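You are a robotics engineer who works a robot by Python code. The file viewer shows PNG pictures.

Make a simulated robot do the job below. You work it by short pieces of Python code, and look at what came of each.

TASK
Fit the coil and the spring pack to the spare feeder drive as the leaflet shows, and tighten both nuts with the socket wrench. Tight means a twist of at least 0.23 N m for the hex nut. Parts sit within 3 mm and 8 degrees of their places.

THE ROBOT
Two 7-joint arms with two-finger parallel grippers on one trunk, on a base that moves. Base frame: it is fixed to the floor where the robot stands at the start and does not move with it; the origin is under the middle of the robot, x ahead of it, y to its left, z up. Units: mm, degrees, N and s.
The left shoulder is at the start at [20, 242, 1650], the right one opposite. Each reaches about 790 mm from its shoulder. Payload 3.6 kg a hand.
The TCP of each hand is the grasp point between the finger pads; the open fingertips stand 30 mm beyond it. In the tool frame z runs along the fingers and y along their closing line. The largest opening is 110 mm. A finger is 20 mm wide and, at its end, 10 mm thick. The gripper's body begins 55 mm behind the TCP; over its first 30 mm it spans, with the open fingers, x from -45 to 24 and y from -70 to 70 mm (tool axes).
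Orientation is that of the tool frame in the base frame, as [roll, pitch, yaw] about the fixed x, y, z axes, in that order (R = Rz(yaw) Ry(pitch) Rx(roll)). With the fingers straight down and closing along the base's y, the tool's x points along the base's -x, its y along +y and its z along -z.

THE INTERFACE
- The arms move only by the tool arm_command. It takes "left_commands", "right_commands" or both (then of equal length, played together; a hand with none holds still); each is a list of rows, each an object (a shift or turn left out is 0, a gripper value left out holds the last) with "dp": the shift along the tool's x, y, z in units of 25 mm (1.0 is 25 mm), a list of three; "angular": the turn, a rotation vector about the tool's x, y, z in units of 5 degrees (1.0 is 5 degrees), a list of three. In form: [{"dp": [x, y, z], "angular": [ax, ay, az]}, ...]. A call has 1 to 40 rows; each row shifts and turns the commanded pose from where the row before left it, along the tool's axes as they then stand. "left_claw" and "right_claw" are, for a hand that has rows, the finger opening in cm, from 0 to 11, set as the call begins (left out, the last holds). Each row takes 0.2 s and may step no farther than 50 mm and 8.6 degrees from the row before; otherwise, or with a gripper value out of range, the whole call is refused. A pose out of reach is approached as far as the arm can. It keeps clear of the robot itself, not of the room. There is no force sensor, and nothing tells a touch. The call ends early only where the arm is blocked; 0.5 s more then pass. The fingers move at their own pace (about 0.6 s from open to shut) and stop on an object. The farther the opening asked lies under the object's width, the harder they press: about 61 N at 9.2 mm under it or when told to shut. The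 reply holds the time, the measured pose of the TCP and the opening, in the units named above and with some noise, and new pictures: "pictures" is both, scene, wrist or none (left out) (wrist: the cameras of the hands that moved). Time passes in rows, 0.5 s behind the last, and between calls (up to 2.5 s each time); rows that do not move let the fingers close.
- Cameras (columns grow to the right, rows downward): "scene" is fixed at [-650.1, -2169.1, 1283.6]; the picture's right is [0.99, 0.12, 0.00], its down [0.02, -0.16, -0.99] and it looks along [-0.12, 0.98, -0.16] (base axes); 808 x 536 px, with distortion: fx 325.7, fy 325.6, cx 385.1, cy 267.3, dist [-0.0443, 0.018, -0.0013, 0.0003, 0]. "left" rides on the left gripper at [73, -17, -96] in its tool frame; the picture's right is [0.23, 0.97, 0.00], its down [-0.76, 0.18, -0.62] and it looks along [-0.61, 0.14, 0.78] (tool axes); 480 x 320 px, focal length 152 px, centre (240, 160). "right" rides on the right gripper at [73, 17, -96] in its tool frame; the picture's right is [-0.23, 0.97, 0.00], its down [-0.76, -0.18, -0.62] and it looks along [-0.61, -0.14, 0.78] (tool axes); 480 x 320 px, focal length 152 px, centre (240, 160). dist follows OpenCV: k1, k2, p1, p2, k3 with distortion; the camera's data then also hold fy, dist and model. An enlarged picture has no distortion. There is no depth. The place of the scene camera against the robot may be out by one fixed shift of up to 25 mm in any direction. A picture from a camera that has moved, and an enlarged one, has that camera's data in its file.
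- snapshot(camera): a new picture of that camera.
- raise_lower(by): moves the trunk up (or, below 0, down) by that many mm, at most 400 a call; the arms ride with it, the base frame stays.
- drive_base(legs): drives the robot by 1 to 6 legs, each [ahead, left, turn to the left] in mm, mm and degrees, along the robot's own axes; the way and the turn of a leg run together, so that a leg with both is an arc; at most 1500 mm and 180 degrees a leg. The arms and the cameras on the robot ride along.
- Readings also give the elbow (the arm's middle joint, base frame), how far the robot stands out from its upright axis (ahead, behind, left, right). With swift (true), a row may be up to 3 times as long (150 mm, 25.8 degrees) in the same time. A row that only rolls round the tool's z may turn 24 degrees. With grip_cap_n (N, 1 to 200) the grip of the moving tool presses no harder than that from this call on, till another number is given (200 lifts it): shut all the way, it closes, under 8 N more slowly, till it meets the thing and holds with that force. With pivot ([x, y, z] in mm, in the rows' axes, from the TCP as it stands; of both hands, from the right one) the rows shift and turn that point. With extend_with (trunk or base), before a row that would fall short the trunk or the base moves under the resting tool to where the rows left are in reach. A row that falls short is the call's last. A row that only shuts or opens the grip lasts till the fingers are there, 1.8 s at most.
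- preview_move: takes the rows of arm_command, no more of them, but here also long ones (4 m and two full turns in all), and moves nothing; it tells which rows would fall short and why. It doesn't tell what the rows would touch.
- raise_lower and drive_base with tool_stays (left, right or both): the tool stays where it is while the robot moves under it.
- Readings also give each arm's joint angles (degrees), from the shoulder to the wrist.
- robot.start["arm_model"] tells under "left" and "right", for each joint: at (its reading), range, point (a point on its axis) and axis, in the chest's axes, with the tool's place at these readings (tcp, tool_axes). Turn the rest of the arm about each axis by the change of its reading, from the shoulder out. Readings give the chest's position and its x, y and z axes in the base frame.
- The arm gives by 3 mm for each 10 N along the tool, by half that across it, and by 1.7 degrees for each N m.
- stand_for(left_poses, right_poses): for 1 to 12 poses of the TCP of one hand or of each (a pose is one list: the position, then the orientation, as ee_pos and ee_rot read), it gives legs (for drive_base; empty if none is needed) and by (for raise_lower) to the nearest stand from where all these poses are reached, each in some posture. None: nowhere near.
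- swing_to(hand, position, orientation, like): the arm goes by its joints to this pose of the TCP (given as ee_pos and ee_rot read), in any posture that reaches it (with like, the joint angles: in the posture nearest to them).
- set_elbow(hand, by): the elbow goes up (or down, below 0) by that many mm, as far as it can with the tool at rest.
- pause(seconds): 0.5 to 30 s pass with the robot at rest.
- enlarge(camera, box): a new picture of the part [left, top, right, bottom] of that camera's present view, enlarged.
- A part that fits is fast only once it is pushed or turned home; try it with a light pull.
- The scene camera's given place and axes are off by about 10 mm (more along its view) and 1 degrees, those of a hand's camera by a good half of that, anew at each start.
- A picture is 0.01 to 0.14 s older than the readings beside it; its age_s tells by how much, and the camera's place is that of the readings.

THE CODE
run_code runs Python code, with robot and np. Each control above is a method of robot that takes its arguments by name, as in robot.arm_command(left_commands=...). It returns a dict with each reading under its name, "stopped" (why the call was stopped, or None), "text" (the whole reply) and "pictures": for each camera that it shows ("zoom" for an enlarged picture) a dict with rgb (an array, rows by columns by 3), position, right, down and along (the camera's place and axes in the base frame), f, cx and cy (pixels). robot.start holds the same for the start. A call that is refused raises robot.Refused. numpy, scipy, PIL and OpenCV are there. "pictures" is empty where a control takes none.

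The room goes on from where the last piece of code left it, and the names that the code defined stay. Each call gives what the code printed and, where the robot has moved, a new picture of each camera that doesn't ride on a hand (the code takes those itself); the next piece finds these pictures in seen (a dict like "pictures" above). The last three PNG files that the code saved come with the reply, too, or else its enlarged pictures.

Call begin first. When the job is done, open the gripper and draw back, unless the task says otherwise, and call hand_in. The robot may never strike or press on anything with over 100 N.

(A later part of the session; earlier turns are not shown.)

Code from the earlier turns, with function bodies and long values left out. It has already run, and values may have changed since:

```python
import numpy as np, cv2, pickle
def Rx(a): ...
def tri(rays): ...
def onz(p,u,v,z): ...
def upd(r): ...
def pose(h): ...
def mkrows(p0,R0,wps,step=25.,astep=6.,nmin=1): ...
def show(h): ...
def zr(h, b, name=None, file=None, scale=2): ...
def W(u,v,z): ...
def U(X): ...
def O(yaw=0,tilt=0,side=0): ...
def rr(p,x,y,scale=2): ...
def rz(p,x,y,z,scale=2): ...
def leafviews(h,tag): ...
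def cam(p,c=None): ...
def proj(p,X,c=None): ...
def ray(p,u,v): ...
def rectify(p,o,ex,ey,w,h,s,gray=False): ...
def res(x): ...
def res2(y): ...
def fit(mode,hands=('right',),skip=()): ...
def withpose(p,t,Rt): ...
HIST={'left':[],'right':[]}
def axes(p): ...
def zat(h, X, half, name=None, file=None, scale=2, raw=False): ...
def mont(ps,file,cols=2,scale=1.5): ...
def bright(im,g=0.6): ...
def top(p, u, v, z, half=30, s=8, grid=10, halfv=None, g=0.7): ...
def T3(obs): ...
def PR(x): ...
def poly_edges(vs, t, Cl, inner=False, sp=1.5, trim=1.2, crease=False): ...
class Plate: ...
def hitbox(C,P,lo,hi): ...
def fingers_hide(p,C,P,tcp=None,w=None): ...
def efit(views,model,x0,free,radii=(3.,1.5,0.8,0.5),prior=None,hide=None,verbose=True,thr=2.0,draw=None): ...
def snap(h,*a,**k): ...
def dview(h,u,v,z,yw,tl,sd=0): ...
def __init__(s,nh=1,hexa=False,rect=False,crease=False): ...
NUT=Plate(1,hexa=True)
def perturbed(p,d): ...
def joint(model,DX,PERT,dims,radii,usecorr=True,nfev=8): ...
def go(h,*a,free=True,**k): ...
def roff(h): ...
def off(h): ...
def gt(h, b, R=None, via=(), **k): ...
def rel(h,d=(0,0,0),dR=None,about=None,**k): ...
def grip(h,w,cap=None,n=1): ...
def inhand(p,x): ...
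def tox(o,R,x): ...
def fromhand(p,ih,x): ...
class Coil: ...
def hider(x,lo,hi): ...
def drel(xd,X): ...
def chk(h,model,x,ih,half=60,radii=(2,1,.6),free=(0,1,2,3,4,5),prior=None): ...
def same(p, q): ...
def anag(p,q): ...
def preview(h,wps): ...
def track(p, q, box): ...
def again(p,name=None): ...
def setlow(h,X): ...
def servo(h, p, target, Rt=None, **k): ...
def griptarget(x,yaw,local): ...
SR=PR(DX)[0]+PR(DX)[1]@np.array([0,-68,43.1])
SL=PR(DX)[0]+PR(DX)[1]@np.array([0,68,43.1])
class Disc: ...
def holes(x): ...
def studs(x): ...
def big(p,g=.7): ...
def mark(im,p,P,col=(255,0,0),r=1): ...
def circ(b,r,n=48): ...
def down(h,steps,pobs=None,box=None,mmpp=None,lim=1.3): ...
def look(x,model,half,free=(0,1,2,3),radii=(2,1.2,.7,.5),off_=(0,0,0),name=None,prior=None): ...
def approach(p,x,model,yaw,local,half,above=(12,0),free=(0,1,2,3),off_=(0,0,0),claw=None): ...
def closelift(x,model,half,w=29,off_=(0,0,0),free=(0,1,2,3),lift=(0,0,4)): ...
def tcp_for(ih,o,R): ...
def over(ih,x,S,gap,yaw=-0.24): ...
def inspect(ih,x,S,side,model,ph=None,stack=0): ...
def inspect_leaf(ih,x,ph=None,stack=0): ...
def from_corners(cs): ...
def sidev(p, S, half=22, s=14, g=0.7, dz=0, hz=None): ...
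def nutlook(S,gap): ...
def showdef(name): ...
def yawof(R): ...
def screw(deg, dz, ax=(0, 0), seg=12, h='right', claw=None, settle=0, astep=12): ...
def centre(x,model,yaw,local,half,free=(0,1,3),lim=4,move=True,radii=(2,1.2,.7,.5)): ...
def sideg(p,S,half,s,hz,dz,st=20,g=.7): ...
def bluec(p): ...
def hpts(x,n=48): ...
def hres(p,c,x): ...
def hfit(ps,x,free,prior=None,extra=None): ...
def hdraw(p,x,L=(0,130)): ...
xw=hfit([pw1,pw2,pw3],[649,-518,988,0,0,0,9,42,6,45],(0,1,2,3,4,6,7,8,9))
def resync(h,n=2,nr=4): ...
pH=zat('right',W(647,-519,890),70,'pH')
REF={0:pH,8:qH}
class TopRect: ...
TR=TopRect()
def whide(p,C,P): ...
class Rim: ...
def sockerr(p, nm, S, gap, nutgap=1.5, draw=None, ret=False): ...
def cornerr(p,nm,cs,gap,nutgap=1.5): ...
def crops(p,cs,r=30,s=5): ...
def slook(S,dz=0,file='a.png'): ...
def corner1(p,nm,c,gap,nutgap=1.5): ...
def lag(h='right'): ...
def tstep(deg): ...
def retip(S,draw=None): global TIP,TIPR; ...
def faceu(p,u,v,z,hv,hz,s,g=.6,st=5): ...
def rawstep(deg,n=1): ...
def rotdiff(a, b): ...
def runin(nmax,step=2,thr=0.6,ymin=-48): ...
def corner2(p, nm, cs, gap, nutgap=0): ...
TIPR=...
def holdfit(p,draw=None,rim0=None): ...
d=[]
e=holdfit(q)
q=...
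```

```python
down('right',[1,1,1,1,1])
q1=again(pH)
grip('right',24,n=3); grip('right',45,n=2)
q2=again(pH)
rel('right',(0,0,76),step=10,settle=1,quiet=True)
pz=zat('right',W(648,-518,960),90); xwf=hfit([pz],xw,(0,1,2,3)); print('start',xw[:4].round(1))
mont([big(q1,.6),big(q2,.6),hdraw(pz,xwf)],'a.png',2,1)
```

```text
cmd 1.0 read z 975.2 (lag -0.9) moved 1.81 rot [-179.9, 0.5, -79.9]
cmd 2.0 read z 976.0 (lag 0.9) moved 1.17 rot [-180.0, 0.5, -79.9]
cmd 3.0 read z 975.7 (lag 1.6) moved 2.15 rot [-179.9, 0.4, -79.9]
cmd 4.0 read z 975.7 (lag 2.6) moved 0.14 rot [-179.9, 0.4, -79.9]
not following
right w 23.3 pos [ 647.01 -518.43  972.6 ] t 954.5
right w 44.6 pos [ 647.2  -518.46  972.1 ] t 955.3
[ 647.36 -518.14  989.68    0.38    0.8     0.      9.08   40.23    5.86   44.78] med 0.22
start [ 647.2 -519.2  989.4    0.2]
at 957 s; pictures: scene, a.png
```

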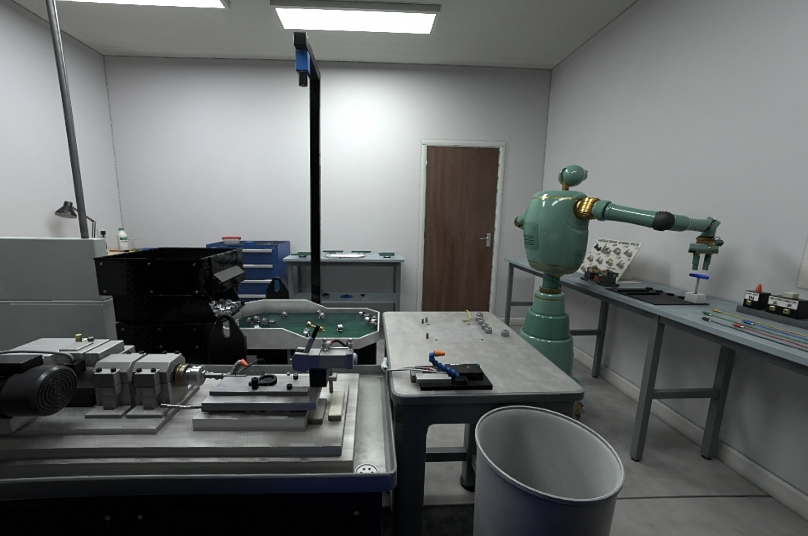

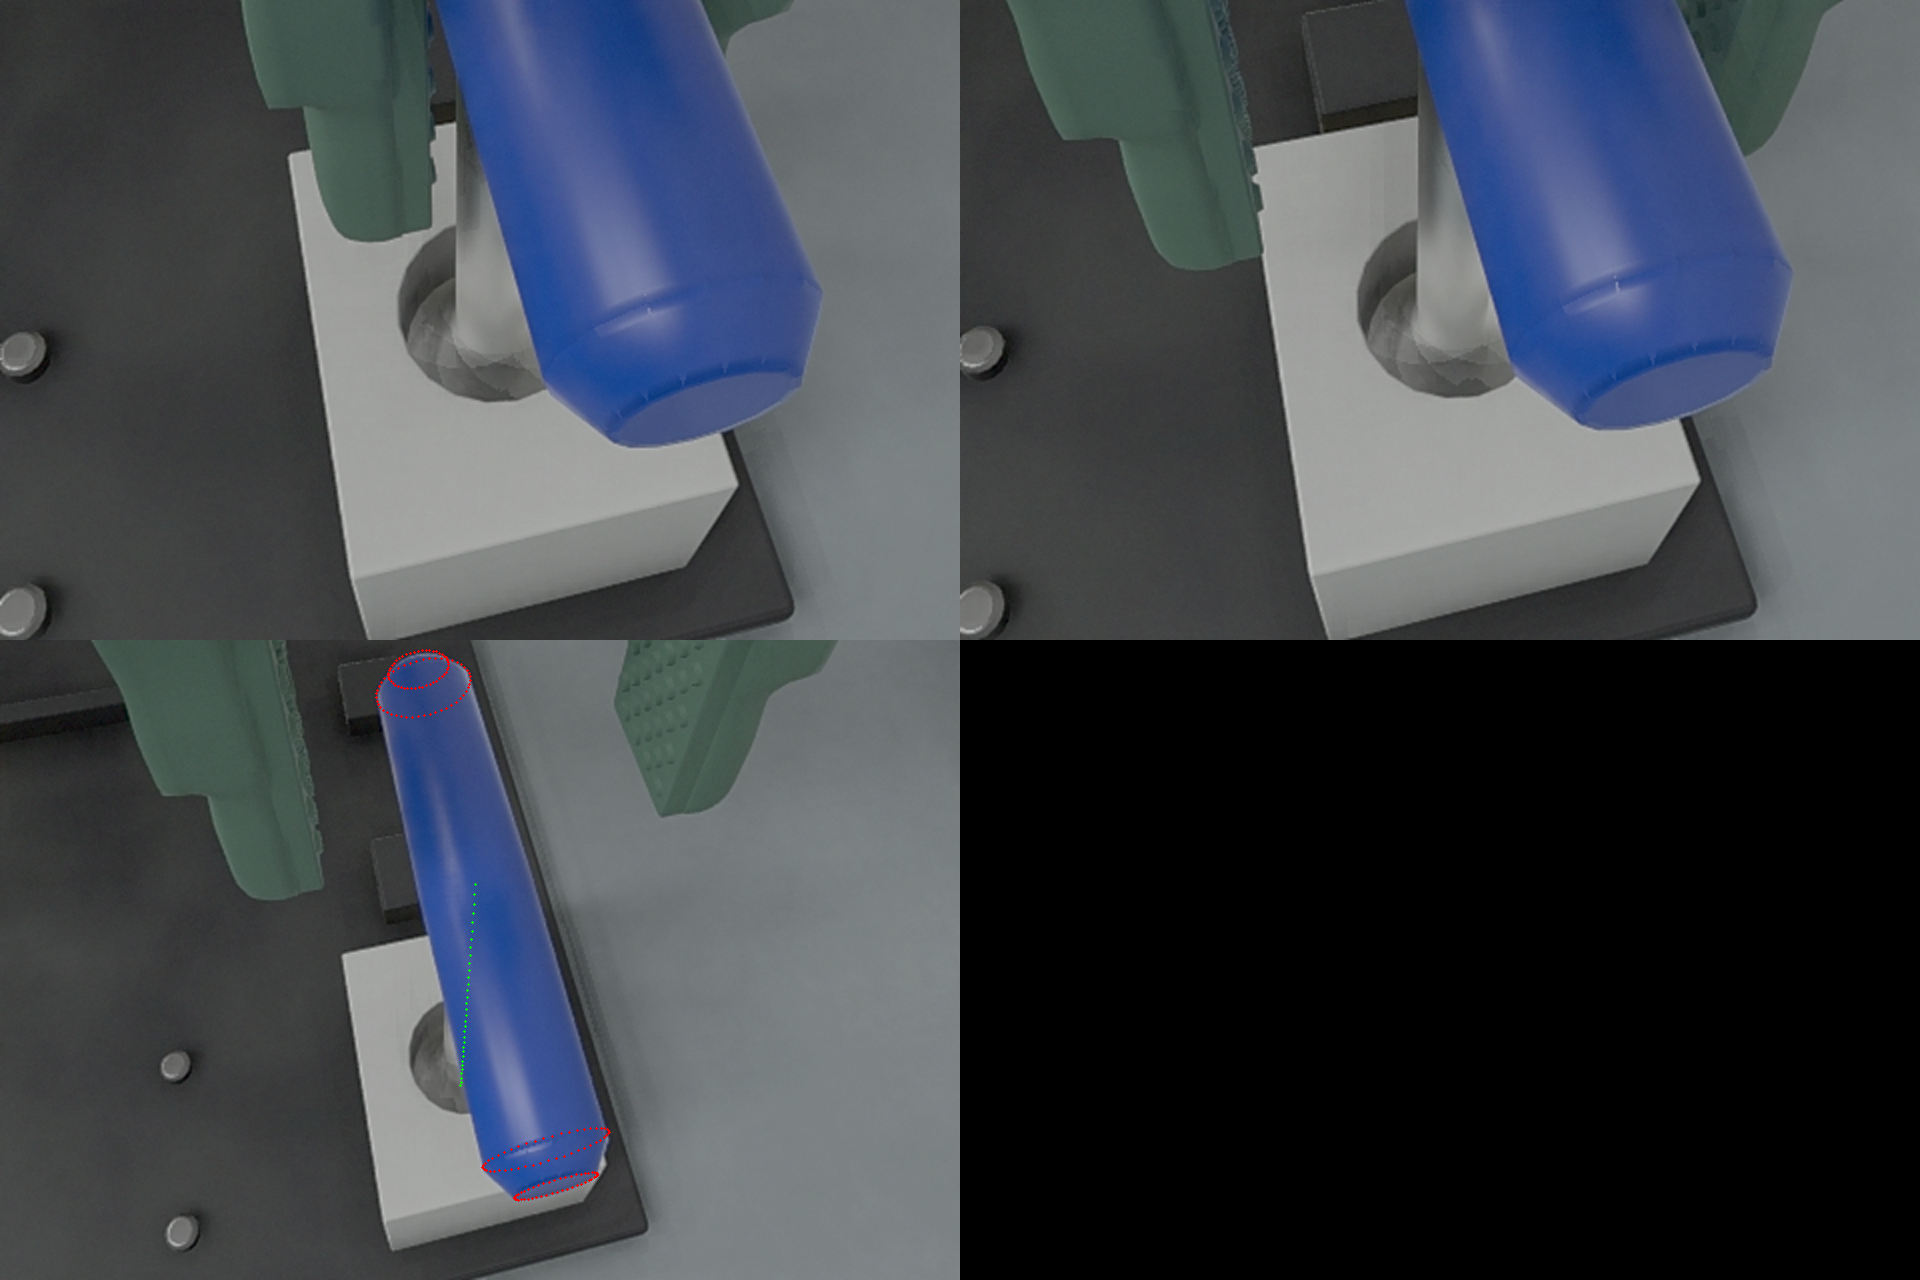

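```python
gt('right',(500,-96.5,1030),O(0),via=[((560,-400,1060),O(60)),((500,-200,1050),O(20))],claw=110,settle=1)
HIST['right']=HIST['right'][-1:]
fa=zat('right',SR+[0,0,-12],48)
gt('right',(500,39.5,1030),O(0),settle=1)
fb=zat('right',SL+[0,0,-12],48)
gt('right',(440,-28,1020),O(0,20),settle=1)
fc=zat('right',W(485,-28,905),135)
d=[]
for p_,S in ((fa,SR),(fb,SL)):
    s=U(S); c=efit([p_],TR,[s[0],s[1],943.5,-3.5,0,0,37.7,37.7],(0,1,3),radii=(1.5,1,.6,.4),draw=d)
    n=efit([p_],NUT,[s[0],s[1],951.5,-16 if S is SR else 31,0,0,17.0,17.0,8,10.55,0],(0,1,3),radii=(1.5,1,.6,.4))
fl=zat('left',W(480,-20,905),90)
mont([d[1],d[0],big(fc,.55),big(fl,.55)],'a.png',2,1)
```

```text
right at [ 511.1   -7.3 1030.8] [179.5, -0.1, -170.0] err [5.48 0.69 2.64] [ 0.36  0.24 -0.04] w 109.7 q [83.3, 16.7, -97.3, 106.0, 108.6, -99.2, 121.0]
right at [ 482.7  124.7 1031.9] [179.8, 0.2, -170.0] err [ 2.64 -0.34  4.54] [ 0.21 -0.07 -0.04] w 109.7 q [82.0, -8.4, -96.7, 80.9, 110.5, -100.0, 121.3]
right at [ 439.8   49.8 1020.8] [179.7, 20.3, -170.3] err [5.68 1.14 4.39] [ 0.31 -0.16 -0.24] w 109.7 q [86.7, -1.4, -109.1, 114.1, 90.4, -103.2, 153.6]
[491.52 -95.27 943.5   -4.62   0.     0.  ] n [101] med 0.05
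[491.09 -95.89 951.5  -15.51   0.     0.  ] n [72] med 0.07
[490.95  38.86 943.5   -4.28   0.     0.  ] n [92] med 0.05
[490.6   39.5  951.5   31.87   0.     0.  ] n [69] med 0.08
at 965 s; pictures: scene, a.png
```

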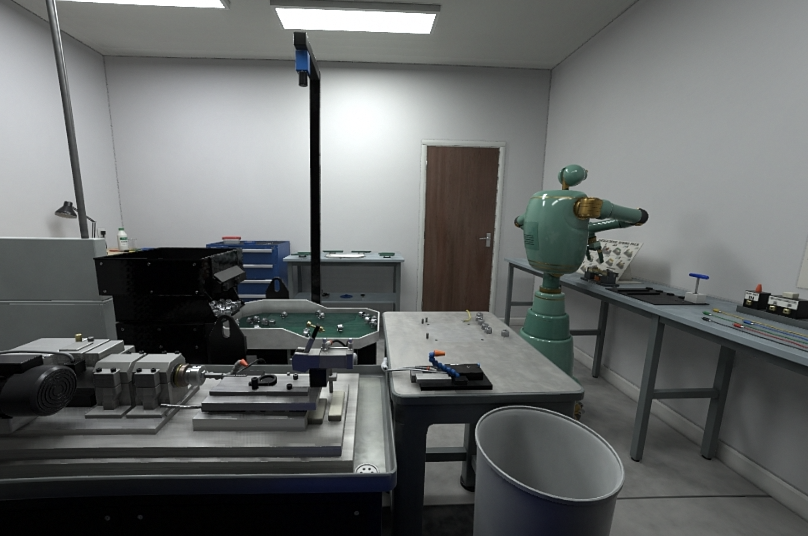

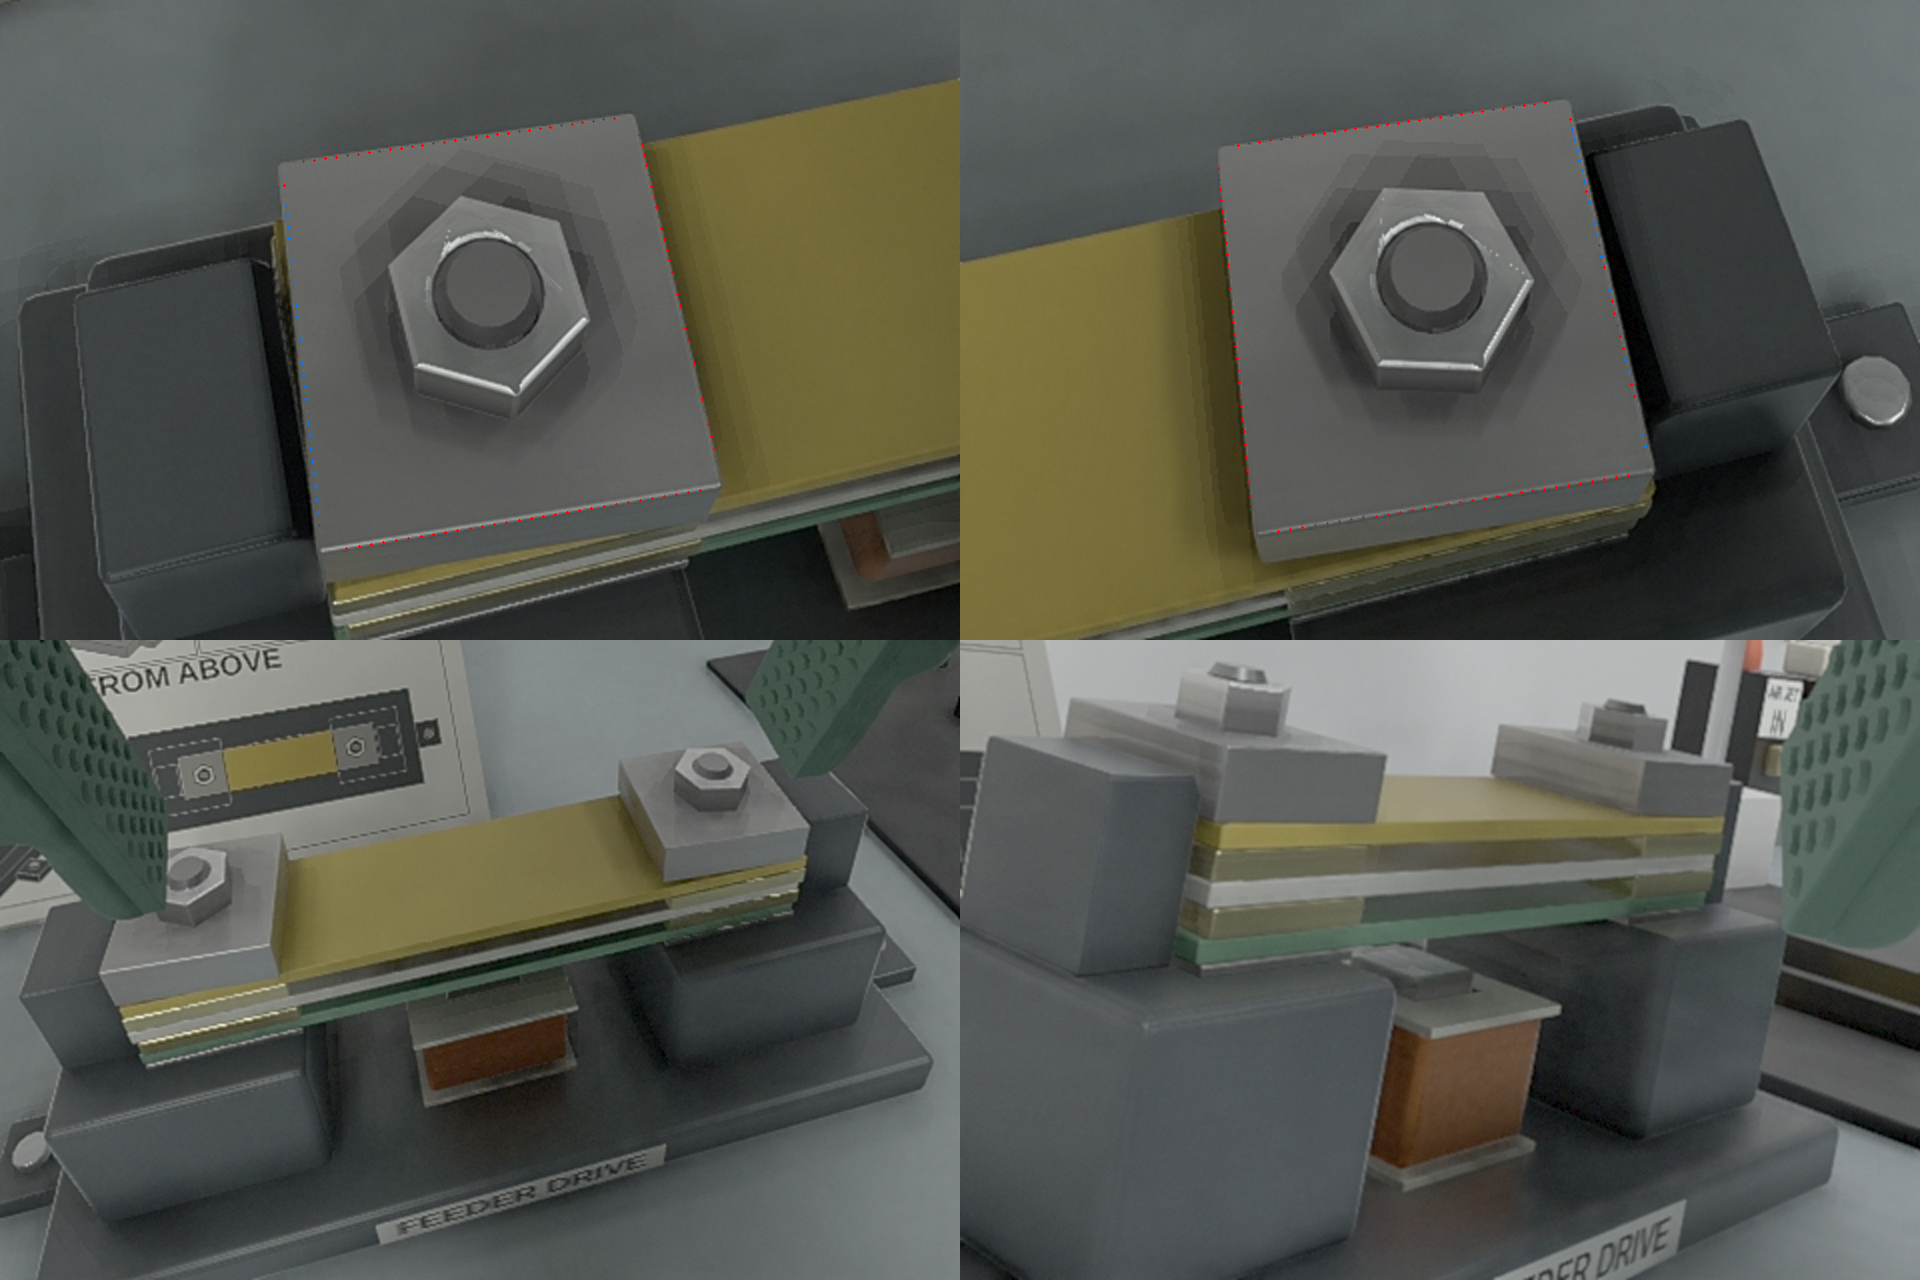

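```python
print(preview('right',[(W(450,-100,1080),O(0,20)),(W(450,-250,1100),O(0))]))
print(preview('left',[(W(412,170,1040),O(-55,50)),(W(400,250,1080),O(-55,50))]))
r=robot.snapshot(camera='scene')
print(r['text'][:1500])
```

```text
every row is in reach
None
every row is in reach
None
taken
at 965 s; pictures: scene
```

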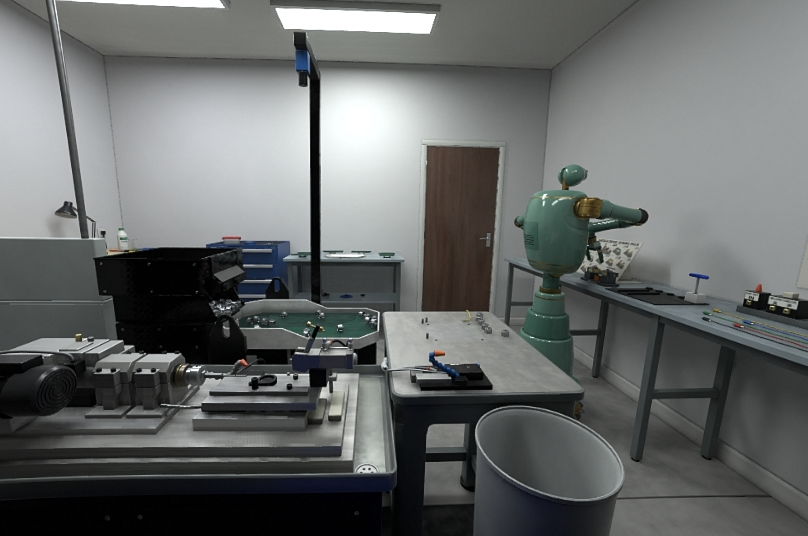

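```python
r=gt('right',(450,-250,1100),O(0),via=[((450,-100,1080),O(0,20))])
r=gt('left',(400,250,1080),O(-55,50),via=[((412,170,1040),O(-55,50))])
from PIL import Image
a=robot.snapshot(camera='left')['pictures']['left']['rgb']
b=robot.snapshot(camera='right')['pictures']['right']['rgb']
Image.fromarray(np.hstack([a,b])).resize((1920,640),Image.LANCZOS).save('a.png')
z=robot.enlarge(camera='scene',box=[540,200,740,330])['pictures']['zoom']['rgb']
Image.fromarray(z).save('b.png')
print(robot.pause(seconds=0.5)['text'][:1500])
```

```text
right at [ 485.7 -168.1 1098.8] [179.5, -0.1, -169.9] err [3.72 0.46 2.66] [0.51 0.23 0.03] w 109.7 q [97.0, 47.9, -101.3, 134.6, 116.0, -98.0, 116.4]
left at [ 350.4  315.8 1081.9] [179.4, 50.1, 134.4] err [0.82 0.78 2.23] [ 0.16 -0.2  -0.29] w 110.2 q [25.8, 113.9, -69.9, 136.5, -4.9, 17.9, 53.6]
time_s: 970.5
left_ee_pos: [350.5, 315.7, 1081.7]
left_ee_rot: [179.5, 50.1, 134.4]
left_grip_width: 110.2
left_joint angles: [25.8, 113.8, -69.8, 136.5, -4.9, 17.8, 53.6]
left_elbow: [63.3, 474.7, 1418.0]
right_ee_pos: [485.9, -168.2, 1098.5]
right_ee_rot: [179.7, 0.0, -169.9]
right_grip_width: 109.7
right_joint angles: [95.4, 48.1, -99.7, 134.6, 116.2, -99.7, 117.2]
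right_elbow: [490.9, -457.7, 1323.8]
trunk travel left (down, up): [-435.0, 328.0]
robot x, y, heading: [144.0, -57.2, 9.8]
stands out: [373.0, 310.0, 605.0, 521.0]
chest position: [164.9, -51.0, 1322.1]
chest axes: [[0.9835, 0.1728, -0.0541], [-0.173, 0.9849, -0.0001], [0.0533, 0.0095, 0.9985]]
at 971 s; pictures: scene, a.png, b.png
```

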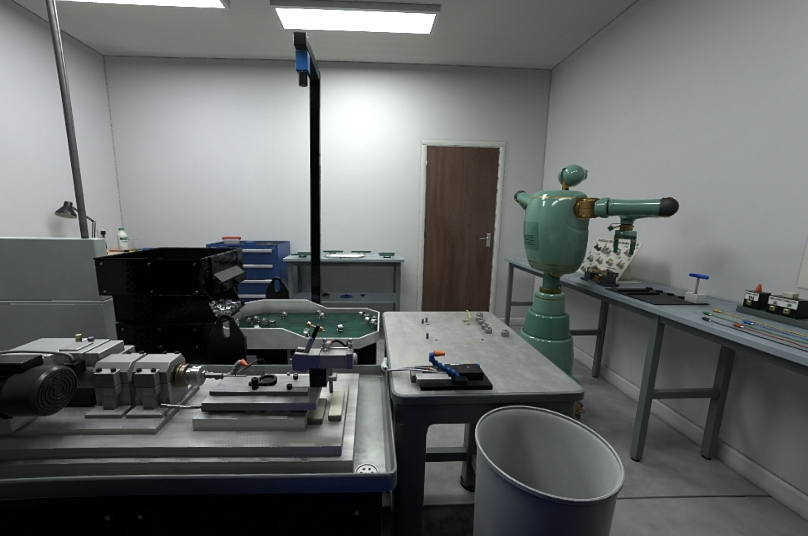

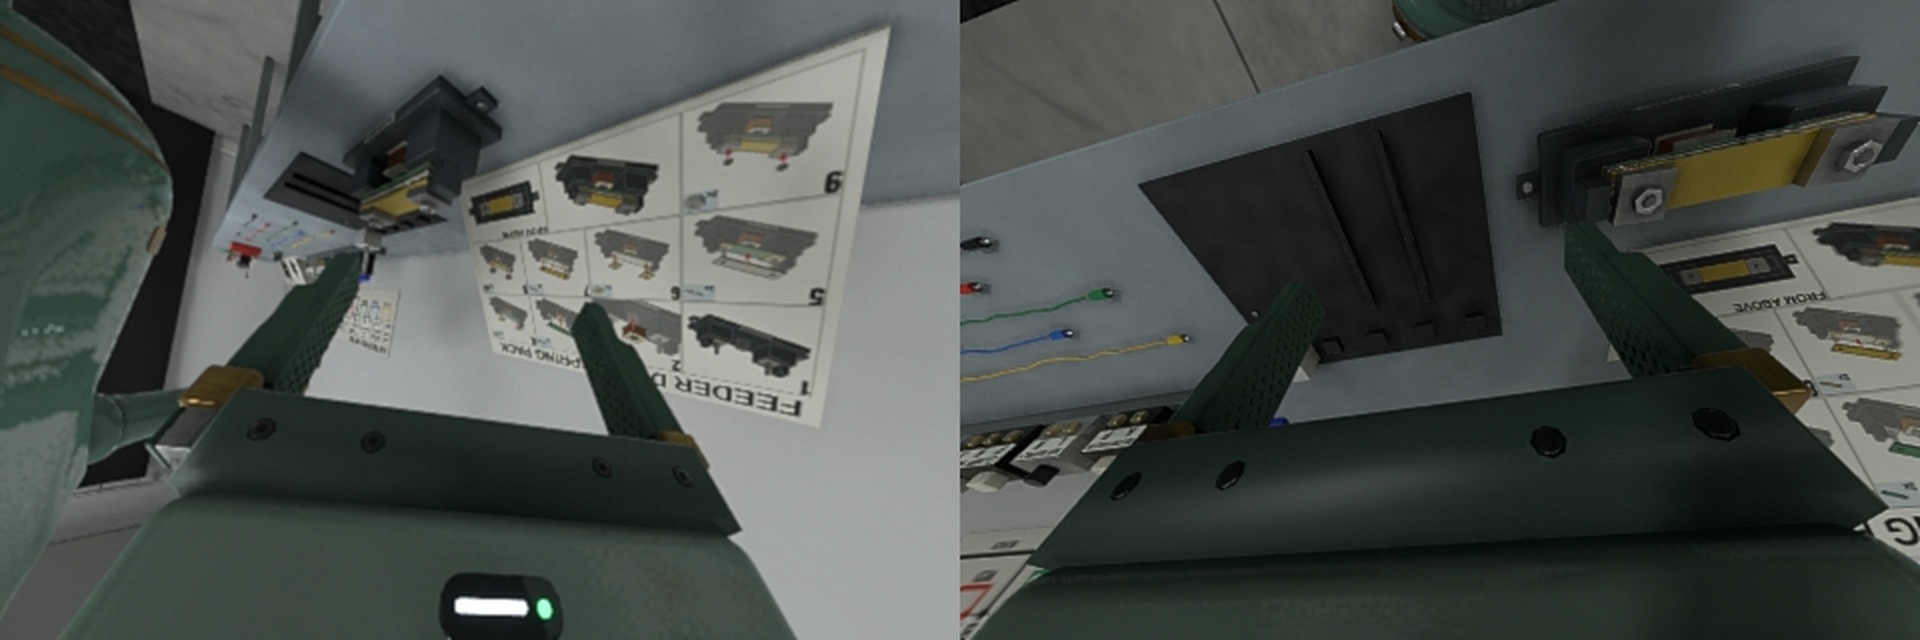

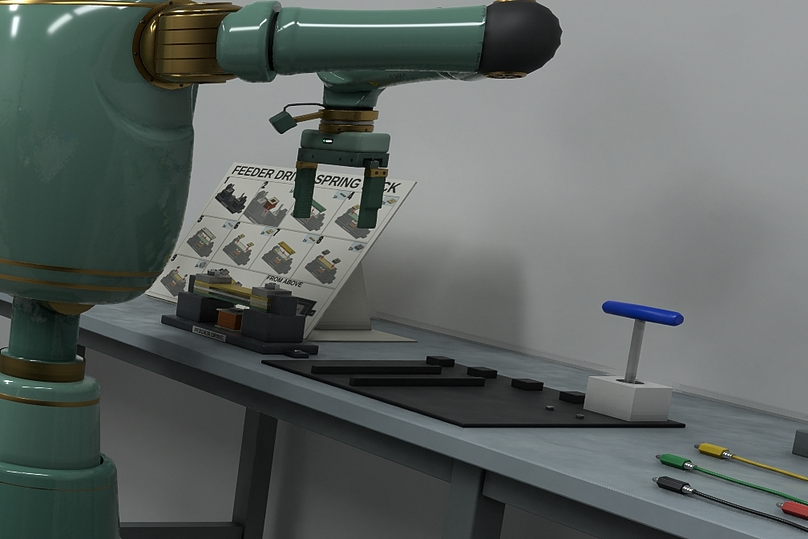

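Request:
hand_in()

```text
Handed in.
```

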